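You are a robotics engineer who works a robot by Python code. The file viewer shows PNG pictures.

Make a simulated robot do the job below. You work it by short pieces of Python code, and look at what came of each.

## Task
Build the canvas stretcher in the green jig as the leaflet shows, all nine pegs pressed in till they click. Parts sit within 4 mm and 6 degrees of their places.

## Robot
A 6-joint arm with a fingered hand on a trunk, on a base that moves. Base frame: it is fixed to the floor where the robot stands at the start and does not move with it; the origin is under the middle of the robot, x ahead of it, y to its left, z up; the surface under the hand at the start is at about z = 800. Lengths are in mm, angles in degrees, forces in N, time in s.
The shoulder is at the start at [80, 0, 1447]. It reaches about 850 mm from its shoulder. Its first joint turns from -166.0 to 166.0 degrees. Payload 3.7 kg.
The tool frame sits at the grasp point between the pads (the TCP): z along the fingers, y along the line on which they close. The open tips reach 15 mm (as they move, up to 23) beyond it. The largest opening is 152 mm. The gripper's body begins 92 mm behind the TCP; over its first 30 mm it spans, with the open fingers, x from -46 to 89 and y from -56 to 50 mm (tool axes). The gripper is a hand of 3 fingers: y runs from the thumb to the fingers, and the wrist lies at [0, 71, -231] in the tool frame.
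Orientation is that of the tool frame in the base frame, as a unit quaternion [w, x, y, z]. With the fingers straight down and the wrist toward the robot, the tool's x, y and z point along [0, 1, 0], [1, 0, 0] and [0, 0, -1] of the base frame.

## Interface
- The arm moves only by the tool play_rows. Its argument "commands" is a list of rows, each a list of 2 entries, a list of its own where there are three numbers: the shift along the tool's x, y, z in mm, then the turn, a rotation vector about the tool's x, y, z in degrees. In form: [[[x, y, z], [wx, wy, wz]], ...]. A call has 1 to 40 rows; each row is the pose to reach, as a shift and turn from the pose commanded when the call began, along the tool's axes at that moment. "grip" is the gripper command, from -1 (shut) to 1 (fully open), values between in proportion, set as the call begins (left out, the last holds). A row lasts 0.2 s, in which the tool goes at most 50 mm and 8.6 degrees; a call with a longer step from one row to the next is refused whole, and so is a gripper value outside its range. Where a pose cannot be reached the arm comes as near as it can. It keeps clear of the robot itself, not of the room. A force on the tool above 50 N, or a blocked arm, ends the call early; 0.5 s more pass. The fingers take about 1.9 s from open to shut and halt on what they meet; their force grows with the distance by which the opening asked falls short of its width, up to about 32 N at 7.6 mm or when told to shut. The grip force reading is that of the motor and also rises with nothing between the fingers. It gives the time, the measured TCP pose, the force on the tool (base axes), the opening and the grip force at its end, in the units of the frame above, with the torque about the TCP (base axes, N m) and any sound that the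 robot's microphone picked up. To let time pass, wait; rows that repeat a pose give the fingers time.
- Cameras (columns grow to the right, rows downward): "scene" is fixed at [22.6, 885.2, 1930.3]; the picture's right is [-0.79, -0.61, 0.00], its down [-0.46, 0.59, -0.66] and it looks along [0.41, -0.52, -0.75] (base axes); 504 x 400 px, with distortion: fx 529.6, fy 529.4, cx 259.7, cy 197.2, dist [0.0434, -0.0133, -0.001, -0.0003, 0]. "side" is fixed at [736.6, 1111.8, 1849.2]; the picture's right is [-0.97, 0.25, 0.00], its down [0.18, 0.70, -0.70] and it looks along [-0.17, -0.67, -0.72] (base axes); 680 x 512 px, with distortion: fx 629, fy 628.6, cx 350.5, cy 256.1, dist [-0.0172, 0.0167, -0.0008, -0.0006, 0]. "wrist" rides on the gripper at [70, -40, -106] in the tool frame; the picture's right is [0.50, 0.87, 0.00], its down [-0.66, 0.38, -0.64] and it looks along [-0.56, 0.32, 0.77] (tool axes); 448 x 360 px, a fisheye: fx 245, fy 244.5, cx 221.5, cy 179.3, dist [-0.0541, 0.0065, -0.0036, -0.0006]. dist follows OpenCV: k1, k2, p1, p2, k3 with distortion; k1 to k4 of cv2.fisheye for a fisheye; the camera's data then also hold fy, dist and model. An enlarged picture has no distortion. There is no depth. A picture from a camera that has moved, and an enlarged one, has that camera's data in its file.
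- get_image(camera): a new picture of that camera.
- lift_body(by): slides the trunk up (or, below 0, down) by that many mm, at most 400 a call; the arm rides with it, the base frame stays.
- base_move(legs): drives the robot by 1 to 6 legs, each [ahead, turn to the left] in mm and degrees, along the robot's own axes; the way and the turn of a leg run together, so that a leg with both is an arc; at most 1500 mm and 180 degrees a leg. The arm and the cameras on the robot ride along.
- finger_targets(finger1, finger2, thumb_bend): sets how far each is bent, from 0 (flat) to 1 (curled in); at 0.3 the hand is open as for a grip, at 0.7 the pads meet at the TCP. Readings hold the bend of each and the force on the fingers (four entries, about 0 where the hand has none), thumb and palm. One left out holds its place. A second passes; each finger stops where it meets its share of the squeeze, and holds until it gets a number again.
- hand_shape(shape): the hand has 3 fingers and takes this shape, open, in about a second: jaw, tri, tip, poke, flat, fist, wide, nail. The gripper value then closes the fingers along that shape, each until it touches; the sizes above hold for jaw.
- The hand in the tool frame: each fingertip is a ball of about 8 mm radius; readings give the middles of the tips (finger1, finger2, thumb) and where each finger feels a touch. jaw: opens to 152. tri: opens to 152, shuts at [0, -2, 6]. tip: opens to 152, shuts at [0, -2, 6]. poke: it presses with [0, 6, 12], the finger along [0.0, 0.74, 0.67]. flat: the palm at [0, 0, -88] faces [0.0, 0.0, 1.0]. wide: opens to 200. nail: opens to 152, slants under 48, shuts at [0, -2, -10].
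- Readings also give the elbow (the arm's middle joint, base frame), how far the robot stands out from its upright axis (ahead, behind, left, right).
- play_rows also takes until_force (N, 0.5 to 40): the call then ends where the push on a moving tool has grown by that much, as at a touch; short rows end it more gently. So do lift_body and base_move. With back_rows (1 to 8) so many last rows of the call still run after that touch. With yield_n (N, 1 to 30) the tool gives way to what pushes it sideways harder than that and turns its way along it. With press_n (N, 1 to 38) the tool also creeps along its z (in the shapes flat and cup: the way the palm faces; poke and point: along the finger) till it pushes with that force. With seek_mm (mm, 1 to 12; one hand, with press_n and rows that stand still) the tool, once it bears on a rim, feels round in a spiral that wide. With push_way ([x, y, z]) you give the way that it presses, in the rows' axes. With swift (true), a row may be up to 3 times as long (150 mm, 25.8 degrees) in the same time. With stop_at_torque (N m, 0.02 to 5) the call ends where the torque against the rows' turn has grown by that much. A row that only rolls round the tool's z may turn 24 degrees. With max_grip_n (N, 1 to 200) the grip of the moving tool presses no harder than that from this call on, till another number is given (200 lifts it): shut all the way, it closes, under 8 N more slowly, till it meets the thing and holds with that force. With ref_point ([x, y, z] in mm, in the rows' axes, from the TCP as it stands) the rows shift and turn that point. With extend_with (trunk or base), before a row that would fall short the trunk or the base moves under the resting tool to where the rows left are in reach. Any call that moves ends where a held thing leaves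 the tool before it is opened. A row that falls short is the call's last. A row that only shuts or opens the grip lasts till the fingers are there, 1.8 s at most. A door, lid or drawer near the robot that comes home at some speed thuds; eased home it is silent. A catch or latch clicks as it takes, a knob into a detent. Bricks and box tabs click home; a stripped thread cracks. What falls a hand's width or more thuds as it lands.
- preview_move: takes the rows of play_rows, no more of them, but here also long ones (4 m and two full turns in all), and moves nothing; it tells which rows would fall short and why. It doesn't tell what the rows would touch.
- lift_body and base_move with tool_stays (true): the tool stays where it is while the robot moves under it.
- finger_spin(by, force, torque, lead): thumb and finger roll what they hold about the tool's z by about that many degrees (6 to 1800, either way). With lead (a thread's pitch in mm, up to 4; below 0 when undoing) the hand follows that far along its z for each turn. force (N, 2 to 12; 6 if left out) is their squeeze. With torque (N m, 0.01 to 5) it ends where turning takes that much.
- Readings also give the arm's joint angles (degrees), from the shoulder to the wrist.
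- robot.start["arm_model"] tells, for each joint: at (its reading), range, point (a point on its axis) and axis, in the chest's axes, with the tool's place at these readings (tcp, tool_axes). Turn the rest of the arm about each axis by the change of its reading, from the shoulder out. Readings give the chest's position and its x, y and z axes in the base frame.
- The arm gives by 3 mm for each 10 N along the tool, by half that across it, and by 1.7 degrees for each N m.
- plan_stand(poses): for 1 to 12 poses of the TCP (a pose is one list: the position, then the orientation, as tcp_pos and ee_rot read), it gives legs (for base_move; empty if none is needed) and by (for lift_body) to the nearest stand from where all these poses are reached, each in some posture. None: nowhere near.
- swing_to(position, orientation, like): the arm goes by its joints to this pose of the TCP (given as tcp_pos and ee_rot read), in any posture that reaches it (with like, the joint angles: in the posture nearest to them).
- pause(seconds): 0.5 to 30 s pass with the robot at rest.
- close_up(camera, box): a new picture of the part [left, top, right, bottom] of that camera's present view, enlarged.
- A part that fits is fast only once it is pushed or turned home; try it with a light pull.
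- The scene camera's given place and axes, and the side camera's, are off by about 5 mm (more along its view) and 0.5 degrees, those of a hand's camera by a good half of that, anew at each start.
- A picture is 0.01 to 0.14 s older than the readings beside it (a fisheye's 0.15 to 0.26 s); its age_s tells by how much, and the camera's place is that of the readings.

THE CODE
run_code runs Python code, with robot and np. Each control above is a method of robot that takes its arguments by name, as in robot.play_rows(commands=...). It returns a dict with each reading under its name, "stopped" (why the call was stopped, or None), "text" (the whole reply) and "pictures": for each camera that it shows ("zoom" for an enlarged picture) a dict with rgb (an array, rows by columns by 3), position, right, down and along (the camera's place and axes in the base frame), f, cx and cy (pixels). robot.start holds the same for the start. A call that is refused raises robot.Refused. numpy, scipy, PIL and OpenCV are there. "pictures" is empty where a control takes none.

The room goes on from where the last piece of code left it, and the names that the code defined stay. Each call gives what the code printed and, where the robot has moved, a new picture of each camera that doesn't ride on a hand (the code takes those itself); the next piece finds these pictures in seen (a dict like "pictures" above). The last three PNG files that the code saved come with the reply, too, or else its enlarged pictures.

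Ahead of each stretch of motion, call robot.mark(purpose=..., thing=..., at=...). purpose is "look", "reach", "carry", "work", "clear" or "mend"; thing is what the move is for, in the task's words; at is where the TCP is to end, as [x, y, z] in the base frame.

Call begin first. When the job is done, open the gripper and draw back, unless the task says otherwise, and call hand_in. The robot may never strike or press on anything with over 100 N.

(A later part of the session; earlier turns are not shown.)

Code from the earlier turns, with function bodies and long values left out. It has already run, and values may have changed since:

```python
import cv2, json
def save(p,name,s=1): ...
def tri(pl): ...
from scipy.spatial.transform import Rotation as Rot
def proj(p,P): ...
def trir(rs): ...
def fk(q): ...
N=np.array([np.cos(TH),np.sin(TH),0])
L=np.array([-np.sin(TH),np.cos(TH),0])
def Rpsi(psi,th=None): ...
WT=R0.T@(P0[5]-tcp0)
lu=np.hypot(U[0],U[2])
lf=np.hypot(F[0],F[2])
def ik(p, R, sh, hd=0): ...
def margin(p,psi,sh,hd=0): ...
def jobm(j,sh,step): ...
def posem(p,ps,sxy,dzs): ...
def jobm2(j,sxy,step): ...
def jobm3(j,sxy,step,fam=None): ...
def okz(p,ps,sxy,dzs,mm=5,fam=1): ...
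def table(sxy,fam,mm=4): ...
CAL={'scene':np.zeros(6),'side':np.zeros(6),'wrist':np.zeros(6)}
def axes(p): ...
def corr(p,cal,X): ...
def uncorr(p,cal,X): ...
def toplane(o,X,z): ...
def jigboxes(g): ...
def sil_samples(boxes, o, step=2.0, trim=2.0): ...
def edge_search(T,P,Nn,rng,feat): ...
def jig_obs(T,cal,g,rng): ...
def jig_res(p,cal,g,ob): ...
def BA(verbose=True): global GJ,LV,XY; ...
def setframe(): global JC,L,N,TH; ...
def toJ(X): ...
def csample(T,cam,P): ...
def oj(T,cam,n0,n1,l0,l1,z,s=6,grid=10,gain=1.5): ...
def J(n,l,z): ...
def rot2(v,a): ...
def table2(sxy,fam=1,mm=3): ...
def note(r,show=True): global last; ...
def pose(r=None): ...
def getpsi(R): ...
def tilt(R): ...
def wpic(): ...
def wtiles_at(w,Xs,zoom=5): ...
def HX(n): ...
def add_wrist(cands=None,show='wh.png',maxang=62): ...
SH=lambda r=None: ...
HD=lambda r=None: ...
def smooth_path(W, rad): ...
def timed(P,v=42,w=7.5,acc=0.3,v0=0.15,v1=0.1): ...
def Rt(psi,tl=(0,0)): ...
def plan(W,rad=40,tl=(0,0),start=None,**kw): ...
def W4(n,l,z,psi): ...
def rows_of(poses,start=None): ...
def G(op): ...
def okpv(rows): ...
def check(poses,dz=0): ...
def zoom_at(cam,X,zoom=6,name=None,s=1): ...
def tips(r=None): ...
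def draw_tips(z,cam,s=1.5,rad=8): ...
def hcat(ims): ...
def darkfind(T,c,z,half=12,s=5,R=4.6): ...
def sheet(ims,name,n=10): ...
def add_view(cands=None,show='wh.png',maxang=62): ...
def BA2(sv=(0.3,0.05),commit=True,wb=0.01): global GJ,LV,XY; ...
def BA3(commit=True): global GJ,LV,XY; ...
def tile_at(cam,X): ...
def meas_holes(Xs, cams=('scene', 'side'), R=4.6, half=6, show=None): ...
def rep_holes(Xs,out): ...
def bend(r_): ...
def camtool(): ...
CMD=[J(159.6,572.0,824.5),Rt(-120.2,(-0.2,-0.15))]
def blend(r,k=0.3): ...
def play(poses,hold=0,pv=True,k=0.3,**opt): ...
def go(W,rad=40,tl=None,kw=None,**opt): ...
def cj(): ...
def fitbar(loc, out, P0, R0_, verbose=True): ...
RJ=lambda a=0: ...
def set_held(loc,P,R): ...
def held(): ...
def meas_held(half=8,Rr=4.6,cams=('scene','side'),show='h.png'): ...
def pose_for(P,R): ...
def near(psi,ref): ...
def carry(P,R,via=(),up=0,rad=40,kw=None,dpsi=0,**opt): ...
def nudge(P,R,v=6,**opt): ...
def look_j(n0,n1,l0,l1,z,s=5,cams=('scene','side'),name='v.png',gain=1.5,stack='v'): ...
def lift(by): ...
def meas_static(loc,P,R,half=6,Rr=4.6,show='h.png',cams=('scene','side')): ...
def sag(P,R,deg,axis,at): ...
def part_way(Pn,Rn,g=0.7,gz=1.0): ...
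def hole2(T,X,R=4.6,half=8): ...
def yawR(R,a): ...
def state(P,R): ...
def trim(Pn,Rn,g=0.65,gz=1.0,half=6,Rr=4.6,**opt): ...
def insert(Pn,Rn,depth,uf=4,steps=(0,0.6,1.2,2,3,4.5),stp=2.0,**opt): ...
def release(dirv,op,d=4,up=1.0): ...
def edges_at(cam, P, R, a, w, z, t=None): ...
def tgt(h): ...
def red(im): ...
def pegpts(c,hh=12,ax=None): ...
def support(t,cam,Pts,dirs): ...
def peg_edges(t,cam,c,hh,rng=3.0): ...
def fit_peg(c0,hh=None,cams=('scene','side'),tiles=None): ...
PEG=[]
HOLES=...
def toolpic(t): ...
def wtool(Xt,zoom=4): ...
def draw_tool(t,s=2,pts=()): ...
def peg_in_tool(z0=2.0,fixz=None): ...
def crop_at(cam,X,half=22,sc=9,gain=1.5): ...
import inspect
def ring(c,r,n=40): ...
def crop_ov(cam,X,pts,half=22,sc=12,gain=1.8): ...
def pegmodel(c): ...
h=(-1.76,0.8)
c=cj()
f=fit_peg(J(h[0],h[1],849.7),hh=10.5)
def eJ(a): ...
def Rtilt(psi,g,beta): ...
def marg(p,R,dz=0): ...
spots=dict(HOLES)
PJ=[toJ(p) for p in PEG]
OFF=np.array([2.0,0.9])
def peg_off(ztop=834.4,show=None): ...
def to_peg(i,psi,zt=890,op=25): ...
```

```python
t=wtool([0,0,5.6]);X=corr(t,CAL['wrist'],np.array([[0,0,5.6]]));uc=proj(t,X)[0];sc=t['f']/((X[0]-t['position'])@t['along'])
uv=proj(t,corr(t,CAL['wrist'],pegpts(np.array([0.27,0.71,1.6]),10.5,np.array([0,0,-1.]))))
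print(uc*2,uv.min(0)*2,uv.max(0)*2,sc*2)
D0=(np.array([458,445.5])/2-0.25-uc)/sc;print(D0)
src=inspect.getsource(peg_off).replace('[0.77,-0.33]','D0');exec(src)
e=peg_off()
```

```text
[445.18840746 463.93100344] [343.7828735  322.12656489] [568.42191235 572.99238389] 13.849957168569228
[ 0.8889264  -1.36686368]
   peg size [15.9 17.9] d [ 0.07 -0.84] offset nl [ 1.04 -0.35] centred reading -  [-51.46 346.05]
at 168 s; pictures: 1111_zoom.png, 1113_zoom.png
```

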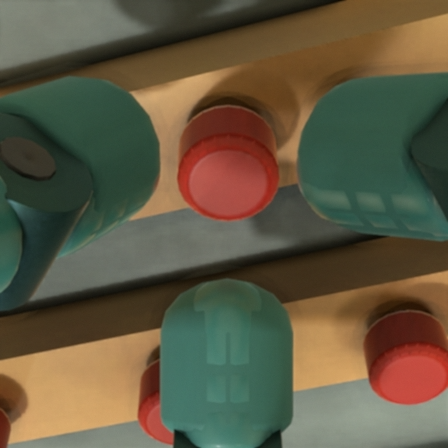

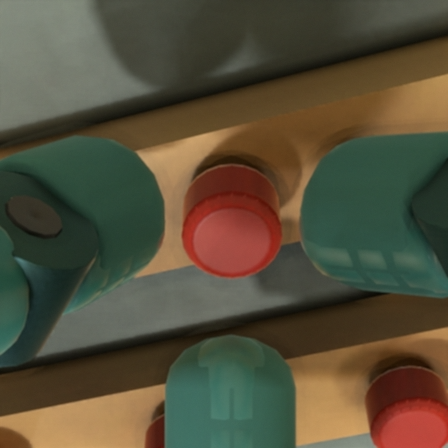

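```python
def grab(e,zg=836.4,hold=4):
    c=cj();dz=0.5*(CMD[0][2]-pose()[0][2])
    r=go([W4(c[0]+e[0],c[1]+e[1],zg+dz,c[3])],kw=dict(v=40))
    e2=peg_off()
    if r['contact_force'][2]>2.5 or np.linalg.norm(e2)>1.6: print('CHECK');return None
    r=play([tuple(CMD)],hold=hold,grip=-1,max_grip_n=5)
    print(r['fingertips'],r.get('touch'));return r
def pegview(X,name='a.png',half=28,pts=()):
    save(hcat([crop_ov(cam,X,pts,half=half,sc=9,gain=1.6) for cam in ('scene','side')]+[cv2.resize(draw_tool(wtool([0,0,10]),1),(int(2*half*9),)*2)]),name)
r=grab(e)
pegview(J(*PJ[2][:2],832))
```

```text
t 168.8 J [-52.03 344.62 836.7 ] psi -134.94 tilt [ 0.15 -0.2 ] F [-0.4, 0.2, 0.6] M [0.02, 0.0, -0.01] open 25.3 grip 0.1 [0.0, 0.0, 0.0, 0.1, 0.0, 0.0] chest 1370.8 q [0.7, -15.9, 0.0, 120.8, 25.4, -73.5, 140.0] STOP None {"joints allow a turn about the tool's z of": [20.0, -60.0]}
   err [-0.83 -0.99 -0.43]
   peg size [16.  17.7] d [-0.77  0.9 ] offset nl [-0.94  1.05] centred reading -  [-52.98 345.67]
t 170.3 J [-51.95 344.51 836.5 ] psi -134.94 tilt [ 0.15 -0.2 ] F [-0.4, 0.2, -0.3] M [-0.01, 0.0, 0.01] open 12.8 grip 4.8 [4.0, 4.0, 0.0, 0.1, 4.0, 0.0] chest 1370.8 q [0.8, -15.9, 0.0, 120.8, 25.4, -73.5, 139.9] STOP None {'mean force': [-0.04, -0.01, 0.3], 'touch': [[7.0, 3.7, 4.9], [-6.5, 4.2, 5.8], [0.7, -6.3, 6.1]], "joints allow a turn about the tool's z of": [20.0, -60.0]}
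   err [-0.49 -0.81 -0.5 ]
[[12.4, 6.9, 5.9], [-13.3, 8.0, 6.0], [0.3, -13.5, 5.6]] [[7.0, 3.7, 4.9], [-6.5, 4.2, 5.8], [0.7, -6.3, 6.1]]
at 170 s; pictures: scene, side, a.png
```

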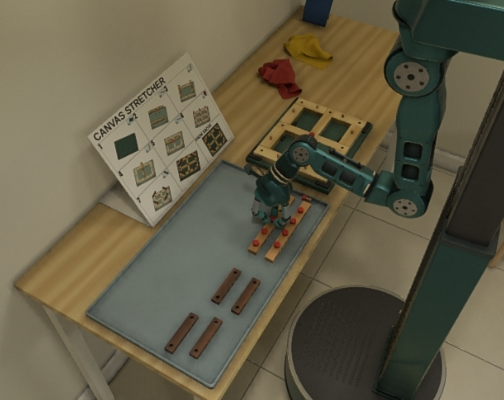

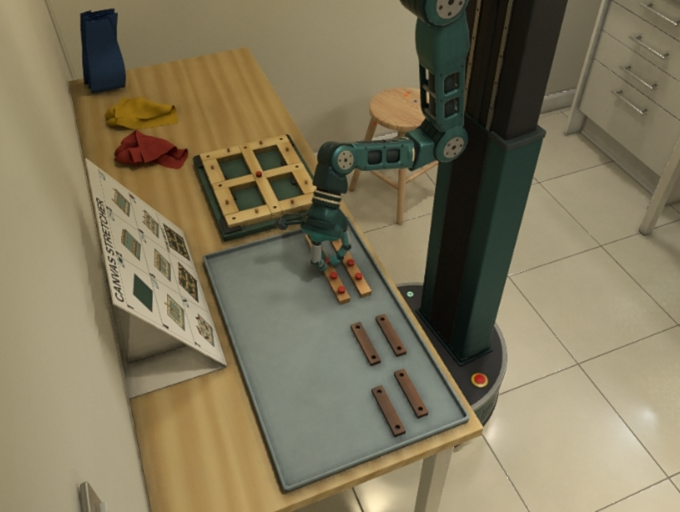

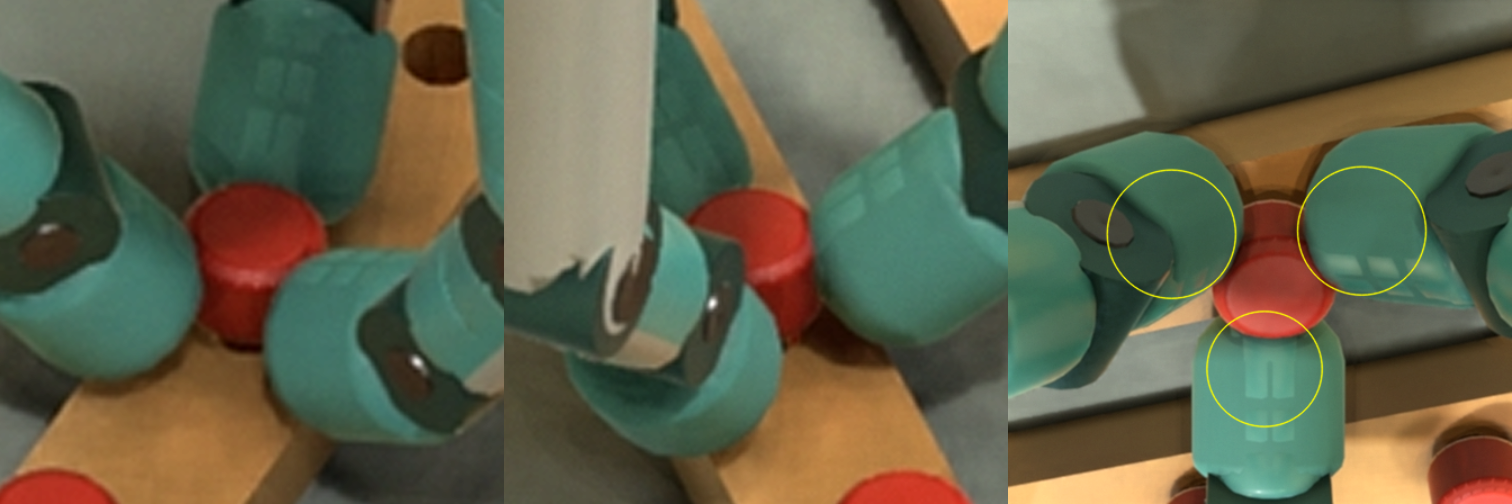

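```python
HL={'FL':(100.9,133.8),'FM':(100.8,1.2),'FR':(100.65,-130.75),'ML':(-1.7,132.85),'MM':(-1.76,0.8),'MR':(-1.85,-131.15),'NL':(-103.2,134.05),'NM':(-103.1,1.3),'NR':(-103.3,-130.65)}
def to_hole(i,k,psi,zt=900,zh=876):
    c=cj();h=np.array(HL[k])+[1.2,0.5];psi=near(psi,c[3])
    robot.mark(purpose='carry',thing='red peg %d'%(i+1),at=J(h[0],h[1],857).round(1).tolist())
    W=[W4(c[0],c[1],zt,c[3]),W4(h[0],h[1],zt,psi),W4(h[0],h[1],zh,psi)]
    rd=[(36,30),(30,20)]
    rows,poses=plan(W,rd,(0,0),start=tuple(CMD));print(len(rows),check(poses))
    r=go(W,rad=rd,tl=(0,0),kw=dict(v0=0.1));print(r.get('touch'));return r
def hole_view(k,name='a.png'):
    h=HL[k];p,R=pose();z=0.5*(p[2]+CMD[0][2]);zh=z-837.7
    t=wtool([0,0,24]);ax=np.array([0.27,0.71,0])
    pts=np.vstack([ring(ax+[0,0,zh],4.6,24),ring(ax+[0,0,27],4,24),ring(ax+[0,0,30],2,12)])
    im=draw_tool(t,3,pts);n=im.shape[0];im=im[n//2-330:n//2+246,n//2-288:n//2+288]
    pts=np.vstack([pegmodel(J(h[0],h[1],z-2)),ring(J(h[0],h[1],837.7),4.6,24)])
    save(hcat([crop_ov(cam,J(h[0],h[1],855),pts,half=24) for cam in ('scene','side')]+[im]),name)
    return t
r=to_hole(2,'NR',-170)
t=hole_view('NR')
```

```text
16 [23.7, 19.1, 13.8, 13.1, 13.8, 15.5, 12.1, 9.7, 8.2, 7.6, 8.0, 9.3, 11.4, 13.9, 17.3, 18.9]
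t 174.0 J [ -99.54 -130.55  876.4 ] psi -169.63 tilt [-0.08 -0.08] F [-0.3, 0.0, -0.1] M [-0.01, 0.0, 0.02] open 12.7 grip 5.2 [4.0, 3.9, 0.1, 0.0, 3.9, 0.0] chest 1370.8 q [78.3, 25.1, 0.0, 79.2, 39.9, -96.0, 104.9] STOP None {'touch': [[6.6, 4.4, 6.5], [-6.7, 4.1, 6.1], [-0.3, -7.2, 6.4]], "joints allow a turn about the tool's z of": [60.0, -40.0]}
   err [ 2.56 -0.4   0.4 ]
[[6.6, 4.4, 6.5], [-6.7, 4.1, 6.1], [-0.3, -7.2, 6.4]]
at 174 s; pictures: scene, side, a.png
```

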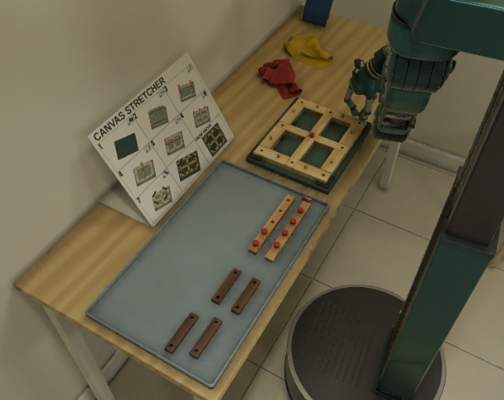

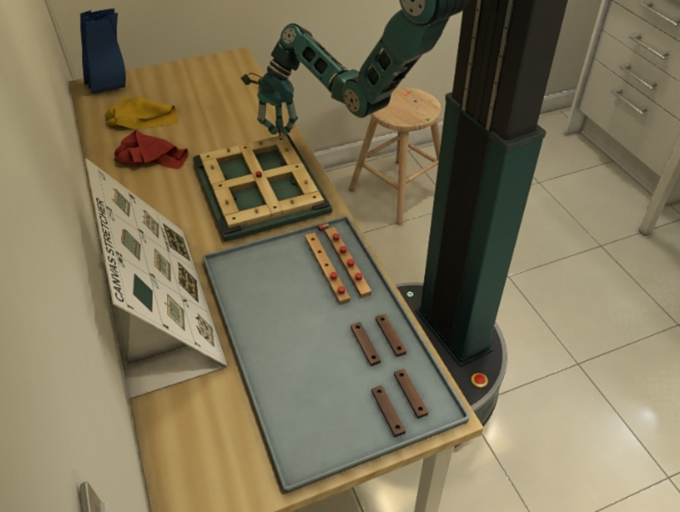

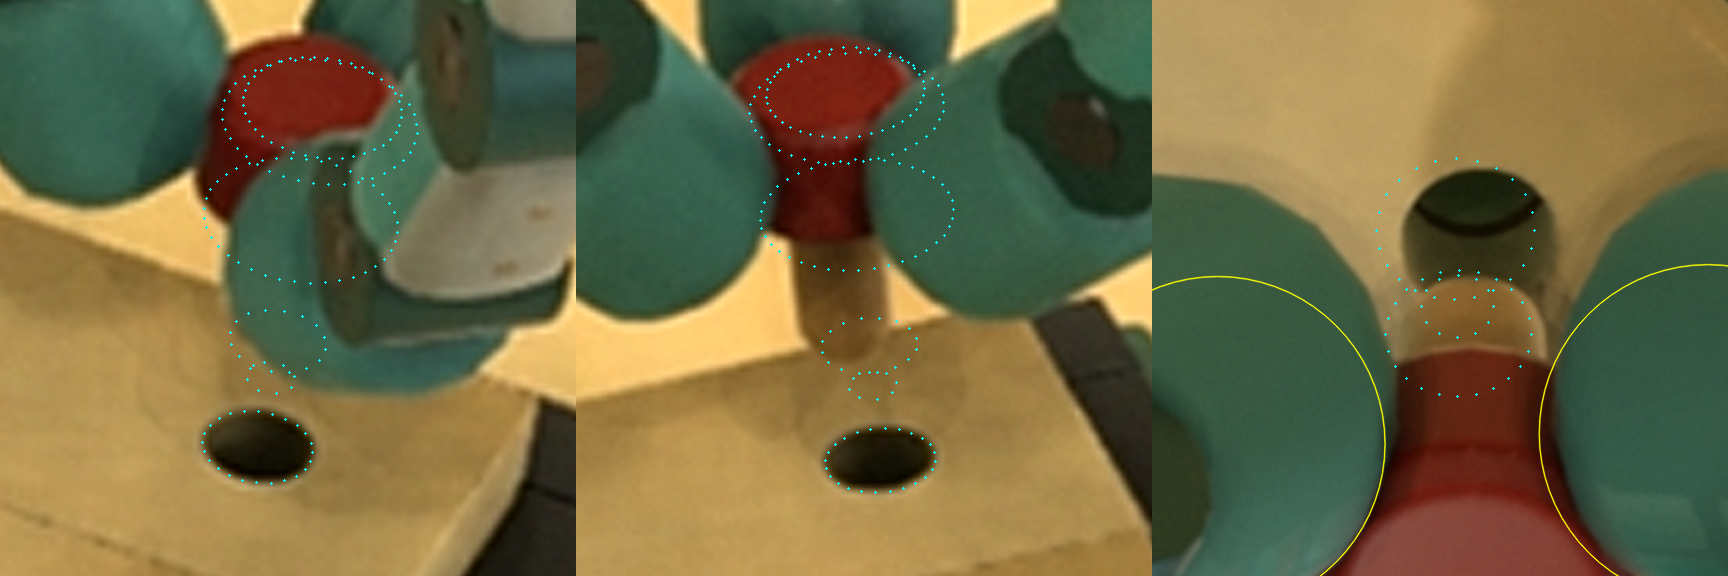

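```python
def pegmodel(c):
    return np.vstack([ring(c,6.5),ring(c-[0,0,1.5],8),ring(c-[0,0,10],8),ring(c-[0,0,24],4,16),ring(c-[0,0,26.5],2,8)])
def put_in(k,e,z=856.2):
    c=cj();dz=0.5*(CMD[0][2]-pose()[0][2])
    r=go([W4(c[0]+e[0],c[1]+e[1],868,c[3]),W4(c[0]+e[0],c[1]+e[1],z+dz,c[3])],rad=3,kw=dict(v=5,v0=0.6,v1=0.5),hold=0,until_force=5)
    print(r.get('touch'));h=HL[k]
    pegview(J(h[0],h[1],848),pts=np.vstack([pegmodel(J(h[0],h[1],pose()[0][2]-1.5))[:120]]));return r
r=put_in('NR',(-1.4,0.6))
```

```text
t 175.5 J [ -99.53 -130.45  857.1 ] psi -169.63 tilt [-0.16 -0.17] F [1.5, 0.7, 3.3] M [0.02, 0.04, -0.01] open 13.5 grip 5.2 [4.3, 4.4, 0.0, 0.0, 4.9, 0.0] chest 1370.8 q [78.6, 24.7, 0.0, 75.7, 39.8, -93.0, 102.0] STOP None {'touch': [[7.2, 3.6, 5.2], [-6.9, 3.8, 4.9], [-0.4, -7.4, 5.9]], "joints allow a turn about the tool's z of": [60.0, -50.0]}
   err [ 3.21 -0.78  1.04]
[[7.2, 3.6, 5.2], [-6.9, 3.8, 4.9], [-0.4, -7.4, 5.9]]
at 175 s; pictures: scene, side, a.png
```

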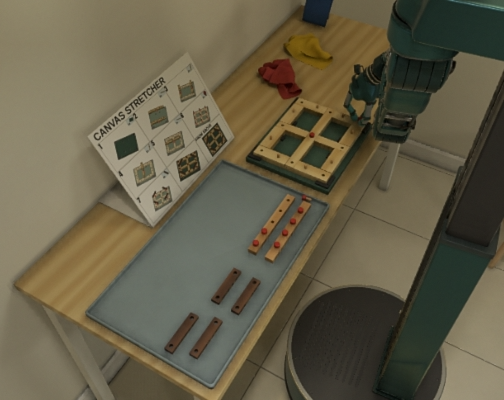

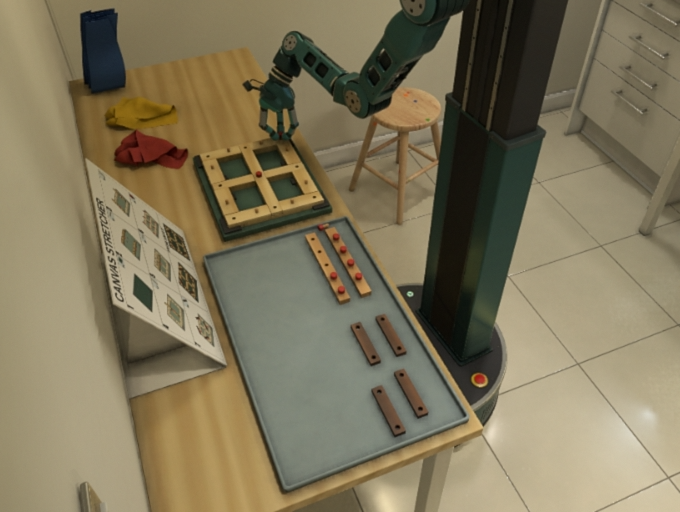

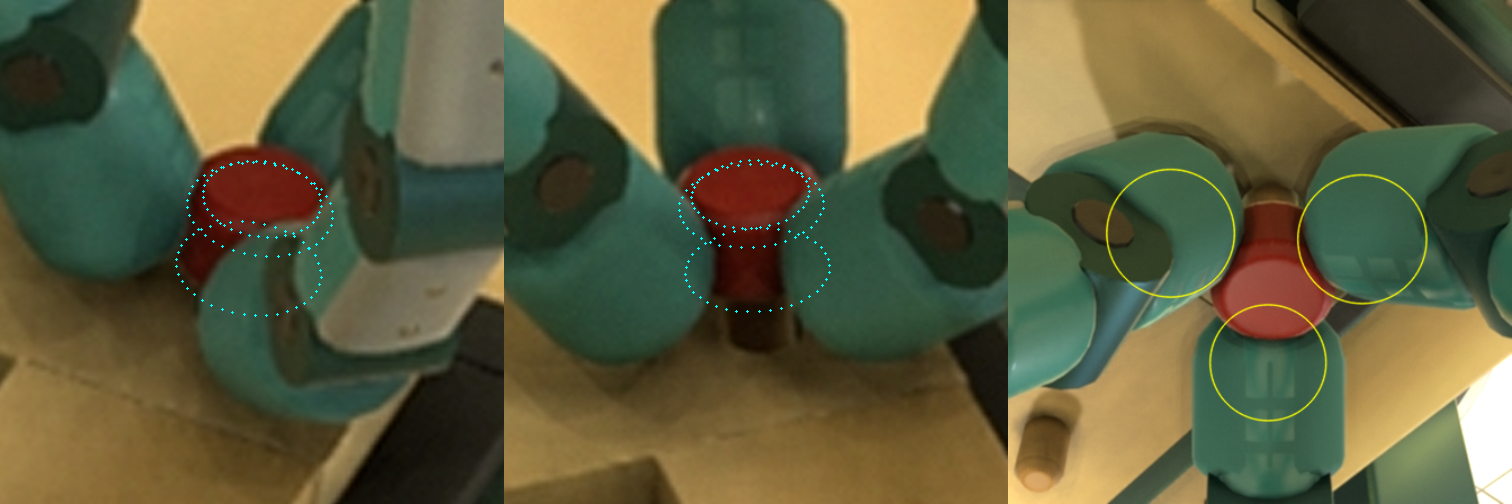

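```python
def let_go(i,k):
    c=cj();h=HL[k]
    robot.mark(purpose='reach',thing='head of red peg %d'%(i+1),at=J(c[0],c[1],877).round(1).tolist())
    R=CMD[1].copy();zs=[c[2]+0.8,c[2]+5,c[2]+14,876,877.5]
    r=play([(J(c[0],c[1],z),R) for z in zs],grip=G(22),max_grip_n=200,k=0)
    f=fit_peg(J(h[0],h[1],856.5),hh=10);print('   head',toJ(f[0]).round(2),f[2:]);ht=toJ(f[0])[2]
    return peg_off(ht),ht
def press(i,k,e,zb=855.5):
    c=cj();h=HL[k];R=CMD[1].copy();n,l=c[0]+e[0],c[1]+e[1]
    robot.mark(purpose='work',thing='red peg %d'%(i+1),at=J(n,l,864).round(1).tolist())
    zs=[877.2,876,873,869,865,861.5,858.5,zb+0.7,zb,zb]
    r=play([(J(n,l,z),R) for z in zs],grip=-1,k=0)
    return r
def off_peg(i,k):
    c=cj();h=HL[k];R=CMD[1].copy()
    robot.mark(purpose='clear',thing='red peg %d'%(i+1),at=J(c[0],c[1],880).round(1).tolist())
    r=play([(J(c[0],c[1],z),R) for z in (864,876,880)])
    f=fit_peg(J(h[0],h[1],848),hh=10);print('   head',toJ(f[0]).round(2),f[2:])
e,ht=let_go(2,'NR')
if np.linalg.norm(e)<3 and ht<860:
    r=press(2,'NR',e*0.7)
    h=HL['NR'];pegview(J(h[0],h[1],848),pts=np.vstack([pegmodel(J(h[0],h[1],847.7))[:120]]))
```

```text
t 177.6 J [-100.81 -128.76  879.1 ] psi -169.63 tilt [-0.08 -0.08] F [0.0, -0.4, -0.4] M [0.01, -0.01, -0.03] open 23.0 grip 0.0 [0.0, 0.0, 0.0, 0.0, 0.0, 0.0] chest 1370.8 q [78.5, 24.8, 0.0, 80.2, 40.0, -96.6, 105.1] STOP None {"joints allow a turn about the tool's z of": [60.0, -30.0]}
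   err [1.93 0.91 1.6 ]
   head [-103.17 -130.53  856.83] (0.1170288088380409, ['scene', 'side'])
   peg size [15.7 17.7] d [ 0.5  -0.97] offset nl [ 0.45 -1.29] centred reading -  [-100.36 -130.05]
t 180.3 J [-100.71 -130.28  863.8 ] psi -169.63 tilt [-0.32 -0.33] F [0.9, 1.7, 11.9] M [0.04, 0.01, -0.04] open 0.2 grip 32.3 [0.0, 0.0, 0.0, 0.0, 0.1, 0.0] chest 1371.5 q [78.6, 24.8, 0.0, 76.4, 39.9, -93.7, 102.5] STOP None {"joints allow a turn about the tool's z of": [60.0, -50.0], 'heard': 'snap'}
   err [1.71 0.29 8.3 ]
at 180 s; pictures: scene, side, a.png
```

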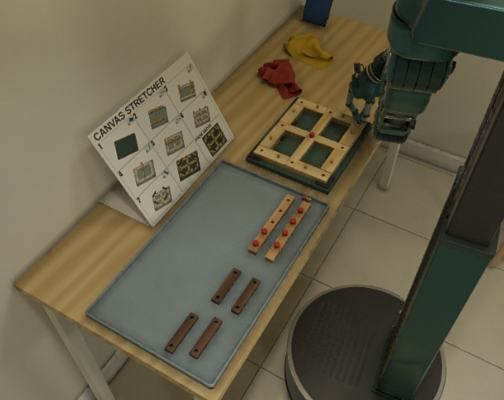

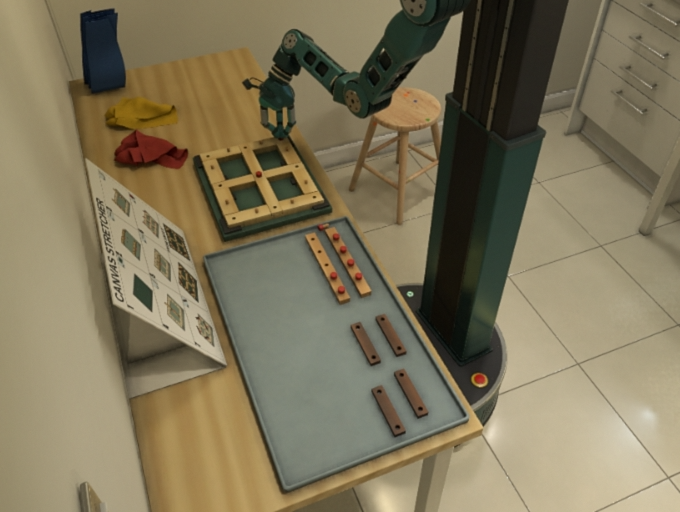

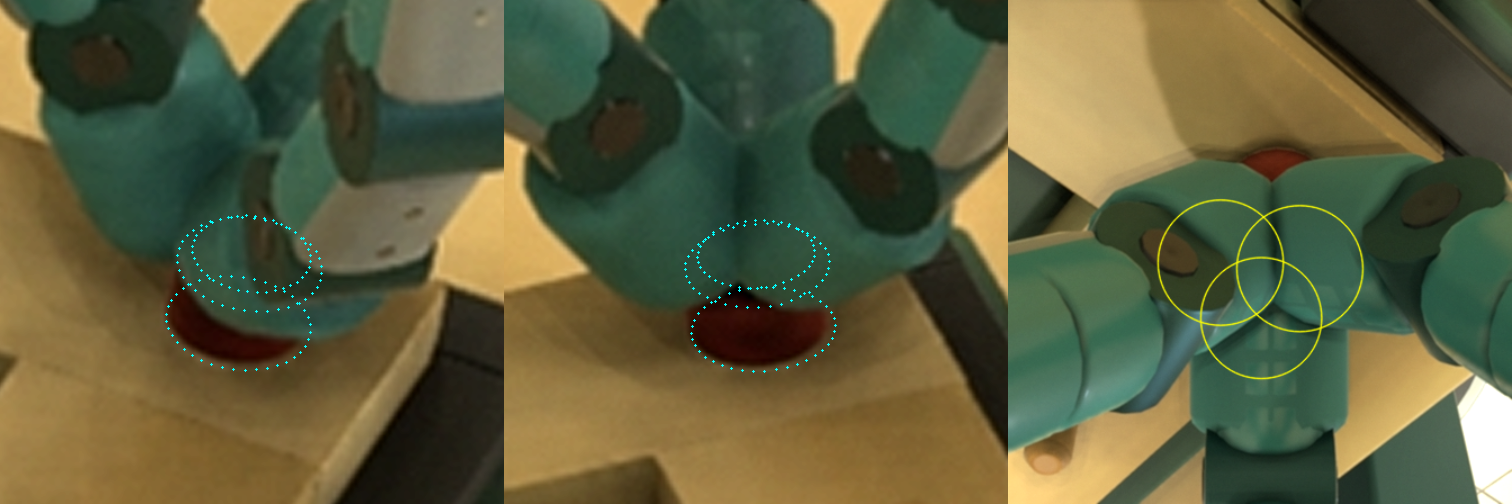

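```python
off_peg(2,'NR')
r=to_peg(3,-135)
for k in ('MM','NR'):
    f=fit_peg(J(*HL[k],848),hh=10);print(k,toJ(f[0]).round(2),f[2:])
e=peg_off()
save(hcat([crop_ov(cam,J(*HL[k],843),np.vstack([pegmodel(J(*HL[k],847.7))[:120]]),half=16) for k in ('MM','NR') for cam in ('scene','side')]),'a.png')
```

```text
t 181.2 J [-103.13 -130.25  881.1 ] psi -169.63 tilt [-0.24 -0.09] F [0.4, -0.5, 0.2] M [0.02, -0.02, -0.01] open 0.2 grip 32.1 [0.1, 0.0, 0.0, 0.1, 0.1, 0.1] chest 1371.3 q [78.7, 25.0, 0.0, 80.4, 40.0, -97.0, 105.2] STOP None {"joints allow a turn about the tool's z of": [60.0, -30.0]}
   err [-0.71  0.32  1.1 ]
   head [-102.85 -131.21  848.42] (0.12019999949910504, ['scene', 'side'])
16 [17.1, 15.3, 13.1, 11.5, 10.9, 11.1, 12.4, 14.7, 17.9, 15.9, 14.6, 14.5, 15.5, 17.6, 17.9, 18.7]
t 184.8 J [-50.65 390.46 852.2 ] psi -135.20 tilt [-0.26 -0.  ] F [-0.5, -0.5, 0.0] M [0.02, 0.01, 0.01] open 23.4 grip 0.1 [0.0, 0.0, 0.0, 0.0, 0.0, 0.1] chest 1371.3 q [-11.8, -13.3, 0.0, 122.5, 17.4, -73.4, 153.6] STOP None {"joints allow a turn about the tool's z of": [10.0, -70.0]}
   err [ 1.45 -0.34  0.2 ]
MM [ -1.32   1.2  848.23] (0.10433016258723152, ['scene', 'side'])
NR [-102.85 -131.1   848.54] (0.10817300074676055, ['scene', 'side'])
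   peg size [15.5 17.1] d [-0.81 -0.18] offset nl [0.44 0.72] centred reading -  [-50.22 391.18]
at 185 s; pictures: scene, side, a.png
```

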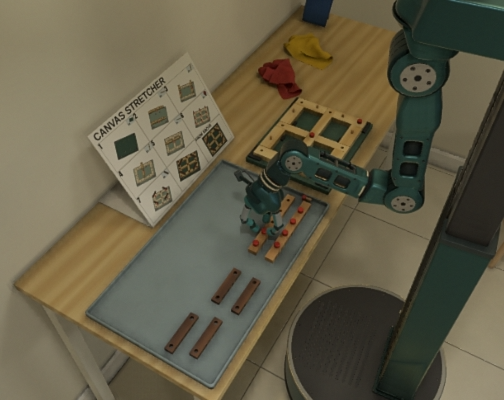

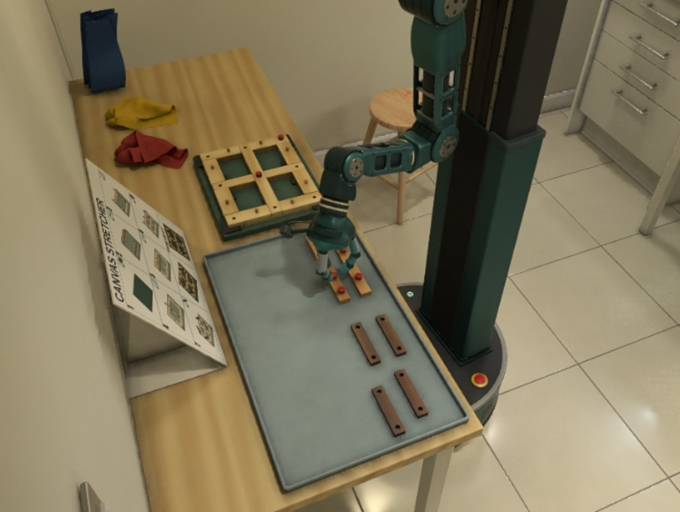

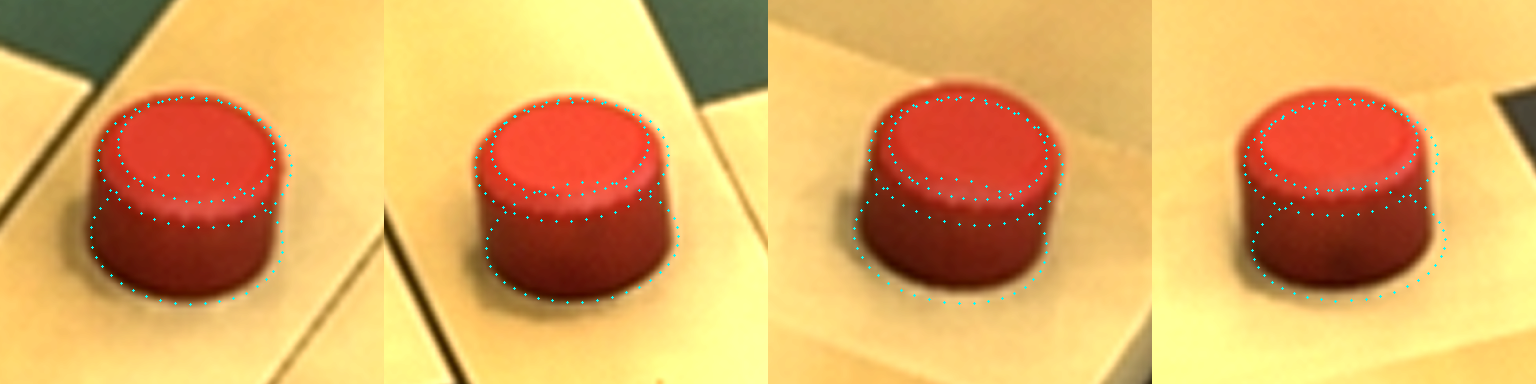

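```python
r=grab(e*0.7)
if r and min(r['finger forces'][i] for i in (0,1,4))>2.5:
    r=to_hole(3,'FL',-135)
    t=hole_view('FL')
else: pegview(J(*PJ[3][:2],832))
```

```text
t 185.5 J [-50.08 390.99 837.  ] psi -135.20 tilt [-0.26 -0.  ] F [0.1, 0.2, -0.1] M [0.02, -0.02, -0.05] open 23.4 grip 0.0 [0.1, 0.0, 0.0, 0.0, 0.1, 0.0] chest 1371.3 q [-11.8, -13.8, 0.0, 119.4, 17.8, -69.8, 152.5] STOP None {"joints allow a turn about the tool's z of": [10.0, -70.0]}
   err [ 1.29 -0.22  0.67]
   peg size [15.7 17.4] d [0.24 0.13] offset nl [-0.22 -0.19] centred reading -  [-50.3 390.8]
t 187.3 J [-50.19 390.9  837.3 ] psi -135.20 tilt [-0.15 -0.05] F [-0.1, -0.8, -0.6] M [-0.01, -0.02, -0.05] open 11.6 grip 5.2 [4.7, 4.7, 0.0, 0.0, 4.4, 0.0] chest 1371.3 q [-11.8, -13.8, 0.0, 119.5, 17.8, -69.8, 152.5] STOP None {'mean force': [-0.19, -0.07, 0.06], 'touch': [[8.1, 3.8, 6.6], [-7.3, 4.2, 7.1], [1.0, -7.3, 5.6]], "joints allow a turn about the tool's z of": [10.0, -70.0]}
   err [ 0.79 -0.24  0.77]
[[12.4, 7.4, 6.3], [-12.0, 6.9, 5.9], [0.3, -12.2, 5.4]] [[8.1, 3.8, 6.6], [-7.3, 4.2, 7.1], [1.0, -7.3, 5.6]]
12 [18.7, 17.1, 17.0, 18.9, 22.2, 21.2, 19.2, 18.0, 17.5, 17.9, 20.2, 21.7]
t 190.2 J [101.93 134.8  876.6 ] psi -134.69 tilt [-0.    0.26] F [0.8, -0.8, 0.5] M [0.01, 0.0, 0.01] open 11.9 grip 4.9 [4.6, 4.5, 0.0, 0.1, 4.5, 0.0] chest 1371.3 q [34.5, 19.1, 0.0, 88.9, 38.2, -93.7, 114.0] STOP None {'touch': [[7.5, 4.1, 5.4], [-7.5, 4.2, 7.2], [0.3, -7.1, 6.1]], "joints allow a turn about the tool's z of": [50.0, -40.0]}
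   err [-0.17  0.5   0.6 ]
[[7.5, 4.1, 5.4], [-7.5, 4.2, 7.2], [0.3, -7.1, 6.1]]
at 190 s; pictures: scene, side, a.png
```

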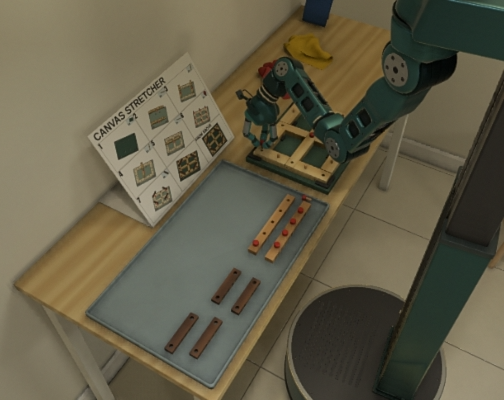

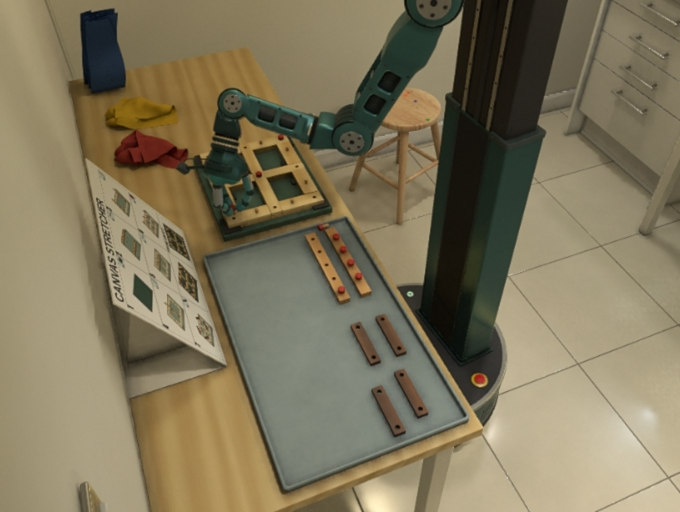

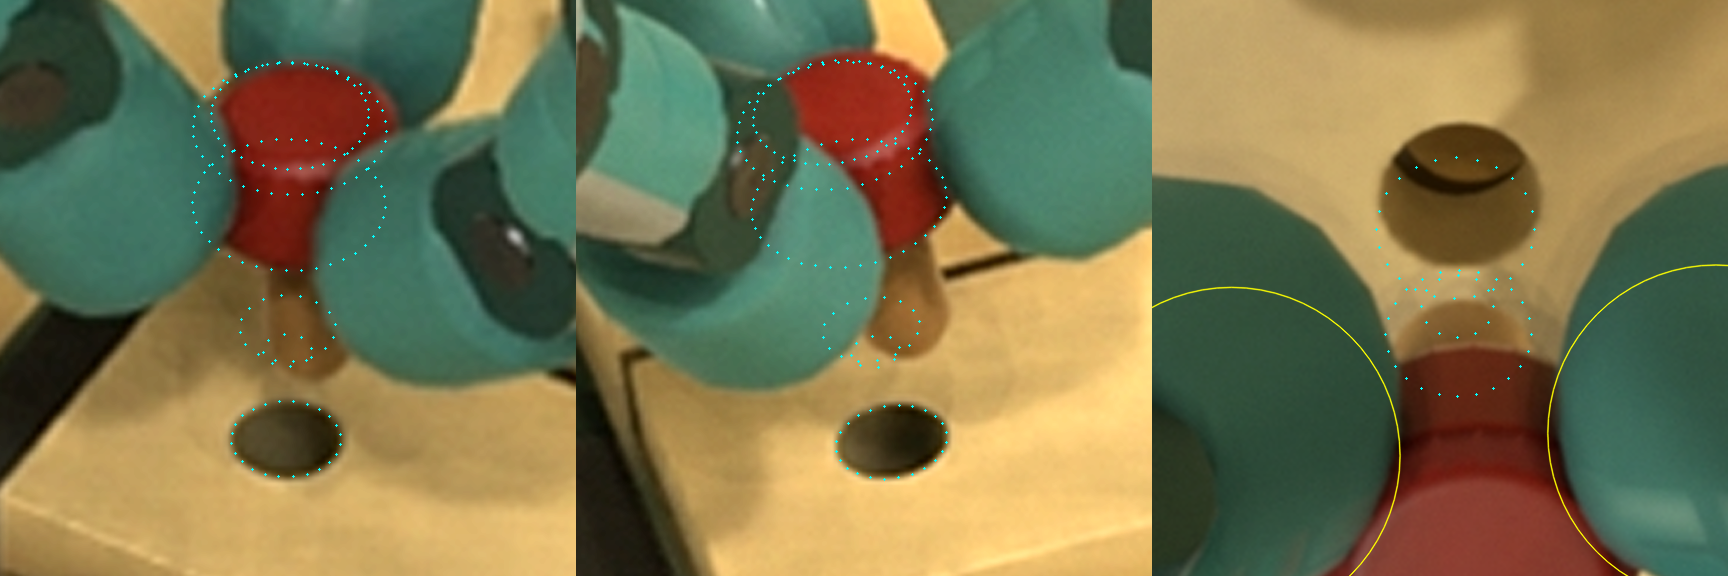

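```python
r=put_in('FL',(2.7,-0.8))
```

```text
t 191.9 J [105.19 132.84 858.6 ] psi -134.69 tilt [0.05 0.1 ] F [0.4, 0.1, -1.2] M [0.0, -0.01, 0.02] open 12.2 grip 5.5 [5.1, 4.8, 0.1, 0.1, 4.8, 0.0] chest 1371.3 q [34.5, 19.1, 0.0, 84.8, 38.1, -90.5, 111.6] STOP stopped in row 5: the force on the tool changed by as much as was asked; the commanded pose now lies on the row's line, as far along as the tool got {'touch': [[7.1, 4.3, 6.0], [-7.4, 4.3, 6.0], [0.6, -7.2, 5.6]], "joints allow a turn about the tool's z of": [50.0, -40.0], 'stopped in row 5': "the force on the tool changed by as much as was asked; the commanded pose now lies on the row's line, as far along as the tool got"}
[[7.1, 4.3, 6.0], [-7.4, 4.3, 6.0], [0.6, -7.2, 5.6]]
at 192 s; pictures: scene, side, a.png
```

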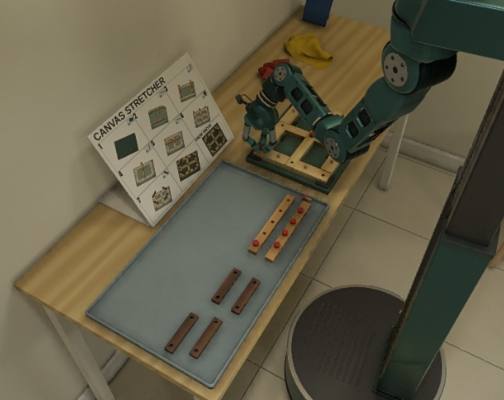

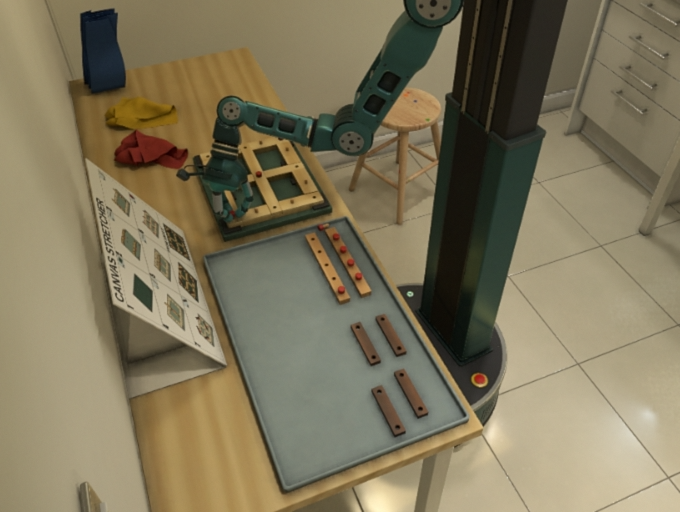

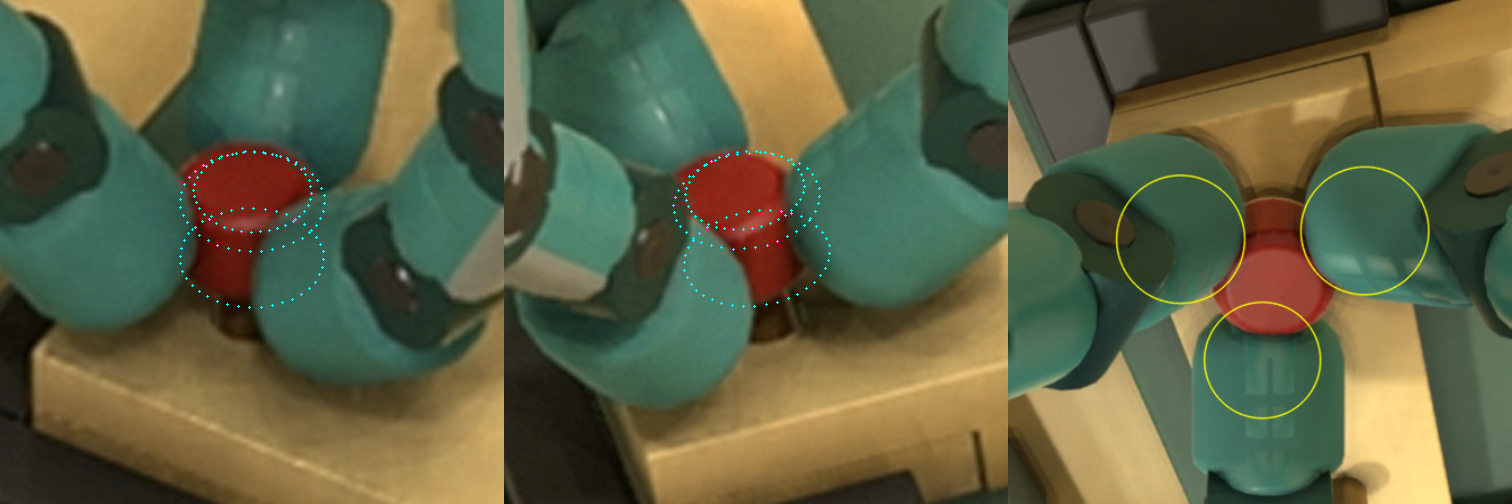

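```python
def finish(i,k):
    e,ht=let_go(i,k);h=HL[k]
    if np.linalg.norm(e)<3.5 and ht<859:
        r=press(i,k,e*0.7)
    pegview(J(h[0],h[1],848),pts=np.vstack([pegmodel(J(h[0],h[1],848.3))[:120]]))
finish(3,'FL')
```

```text
t 193.8 J [105.38 133.52 877.9 ] psi -134.69 tilt [0.05 0.1 ] F [0.0, 0.0, 0.8] M [0.0, 0.01, -0.03] open 22.8 grip 0.0 [0.0, 0.0, 0.0, 0.0, 0.1, 0.1] chest 1371.3 q [34.3, 19.6, 0.0, 88.2, 38.2, -93.4, 114.1] STOP None {"joints allow a turn about the tool's z of": [50.0, -40.0]}
   err [0.19 0.68 0.4 ]
   head [103.23 132.37 855.89] (0.108979189748101, ['scene', 'side'])
   peg size [16.  17.8] d [ 0.25 -0.17] offset nl [ 0.15 -0.29] centred reading -  [105.53 133.22]
t 196.8 J [105.56 133.29 863.3 ] psi -134.84 tilt [ 0.   -0.26] F [-2.7, -0.1, 13.6] M [0.0, 0.14, 0.0] open 0.0 grip 31.8 [0.1, 0.1, 0.0, 0.0, 0.1, 0.0] chest 1371.1 q [34.3, 19.3, 0.0, 85.1, 38.1, -90.7, 111.9] STOP None {"joints allow a turn about the tool's z of": [50.0, -50.0], 'heard': 'snap'}
   err [0.26 0.66 7.8 ]
at 197 s; pictures: scene, side, a.png
```

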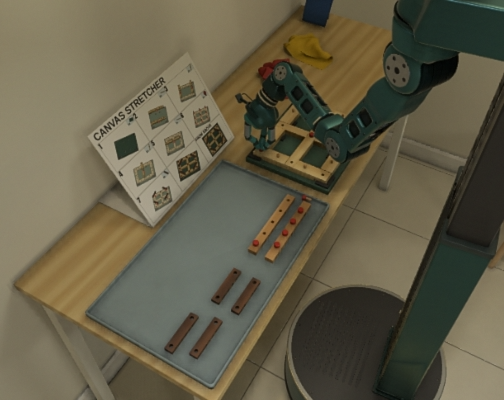

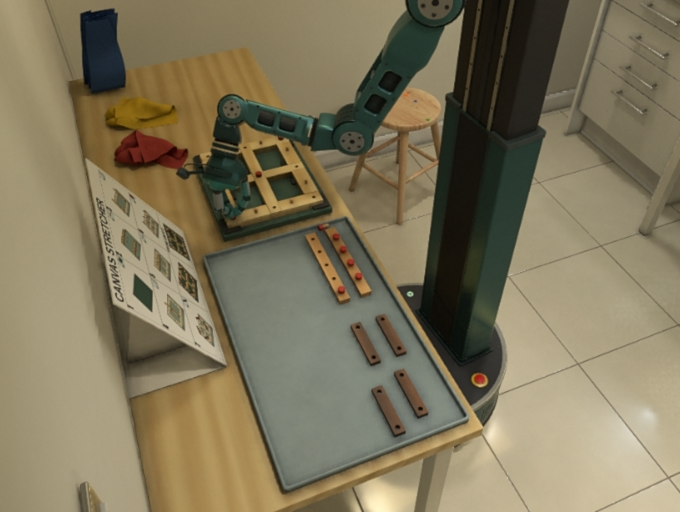

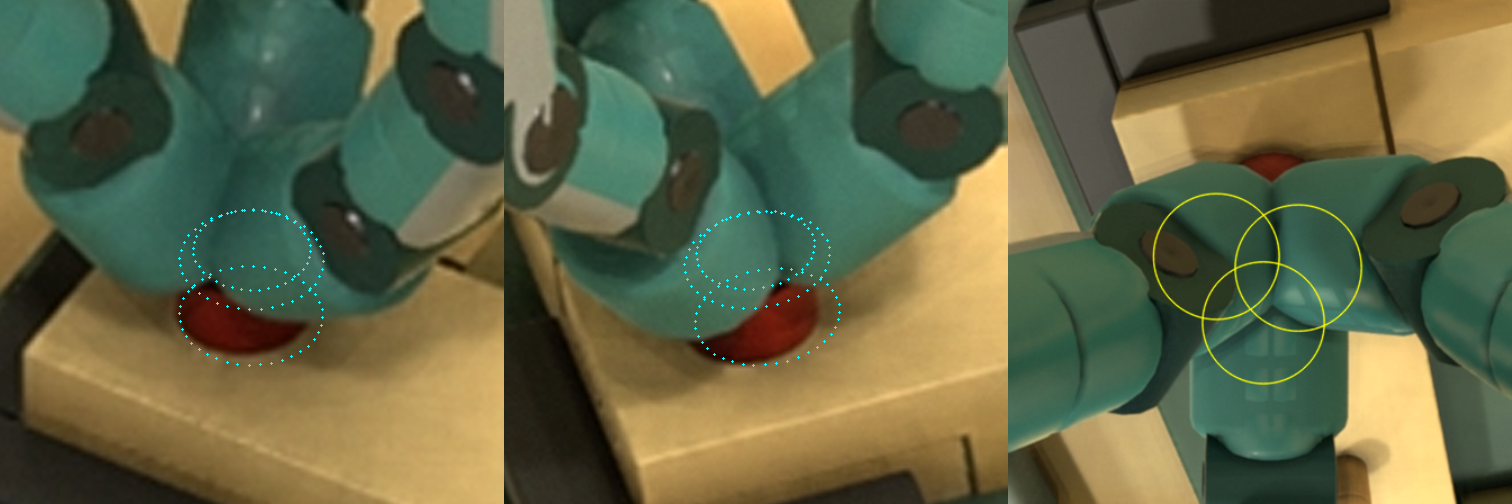

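```python
OFF=np.array([2.5,0.9])
off_peg(3,'FL')
r=to_peg(4,-126)
for k in ('MM','NR','FL'):
    f=fit_peg(J(*HL[k],848),hh=10);print(k,toJ(f[0]).round(2),f[2:])
e=peg_off()
look_j(-140,140,-165,165,837.7,s=3,name='c.png',stack='h',gain=1.1)
```

```text
t 197.9 J [105.48 134.92 878.8 ] psi -134.69 tilt [0.15 0.05] F [-0.5, -0.2, -0.2] M [0.01, -0.02, 0.0] open 0.0 grip 32.4 [0.0, 0.1, 0.0, 0.0, 0.0, 0.0] chest 1372.0 q [34.4, 19.6, 0.0, 88.6, 38.2, -93.7, 114.3] STOP None {"joints allow a turn about the tool's z of": [50.0, -40.0]}
   err [ 0.18  2.29 -1.2 ]
   head [102.59 132.25 848.03] (0.08239065670335058, ['scene', 'side'])
12 [20.9, 20.4, 20.2, 20.6, 21.8, 23.6, 25.9, 23.3, 21.7, 18.3, 18.6, 19.3]
t 200.7 J [-50.73 433.78 853.6 ] psi -126.46 tilt [-0.38  0.28] F [0.5, 0.2, 0.1] M [0.01, 0.01, 0.01] open 24.6 grip 0.0 [0.0, 0.0, 0.0, 0.1, 0.1, 0.0] chest 1372.0 q [-19.7, -9.6, 0.0, 119.5, 17.9, -74.4, 153.1] STOP None {"joints allow a turn about the tool's z of": [10.0, -70.0]}
   err [ 0.87 -1.97  1.6 ]
MM [-8.2000e-01  1.0900e+00  8.4828e+02] (0.09343176507006497, ['scene', 'side'])
NR [-102.84 -131.1   848.5 ] (0.1070104846527517, ['scene', 'side'])
FL [102.6  132.33 848.16] (0.08474595764497769, ['scene', 'side'])
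   peg size [15.8 17.4] d [-1.65  0.65] offset nl [-0.66  1.74] centred reading -  [-51.39 435.52]
at 201 s; pictures: scene, side, c.png
```

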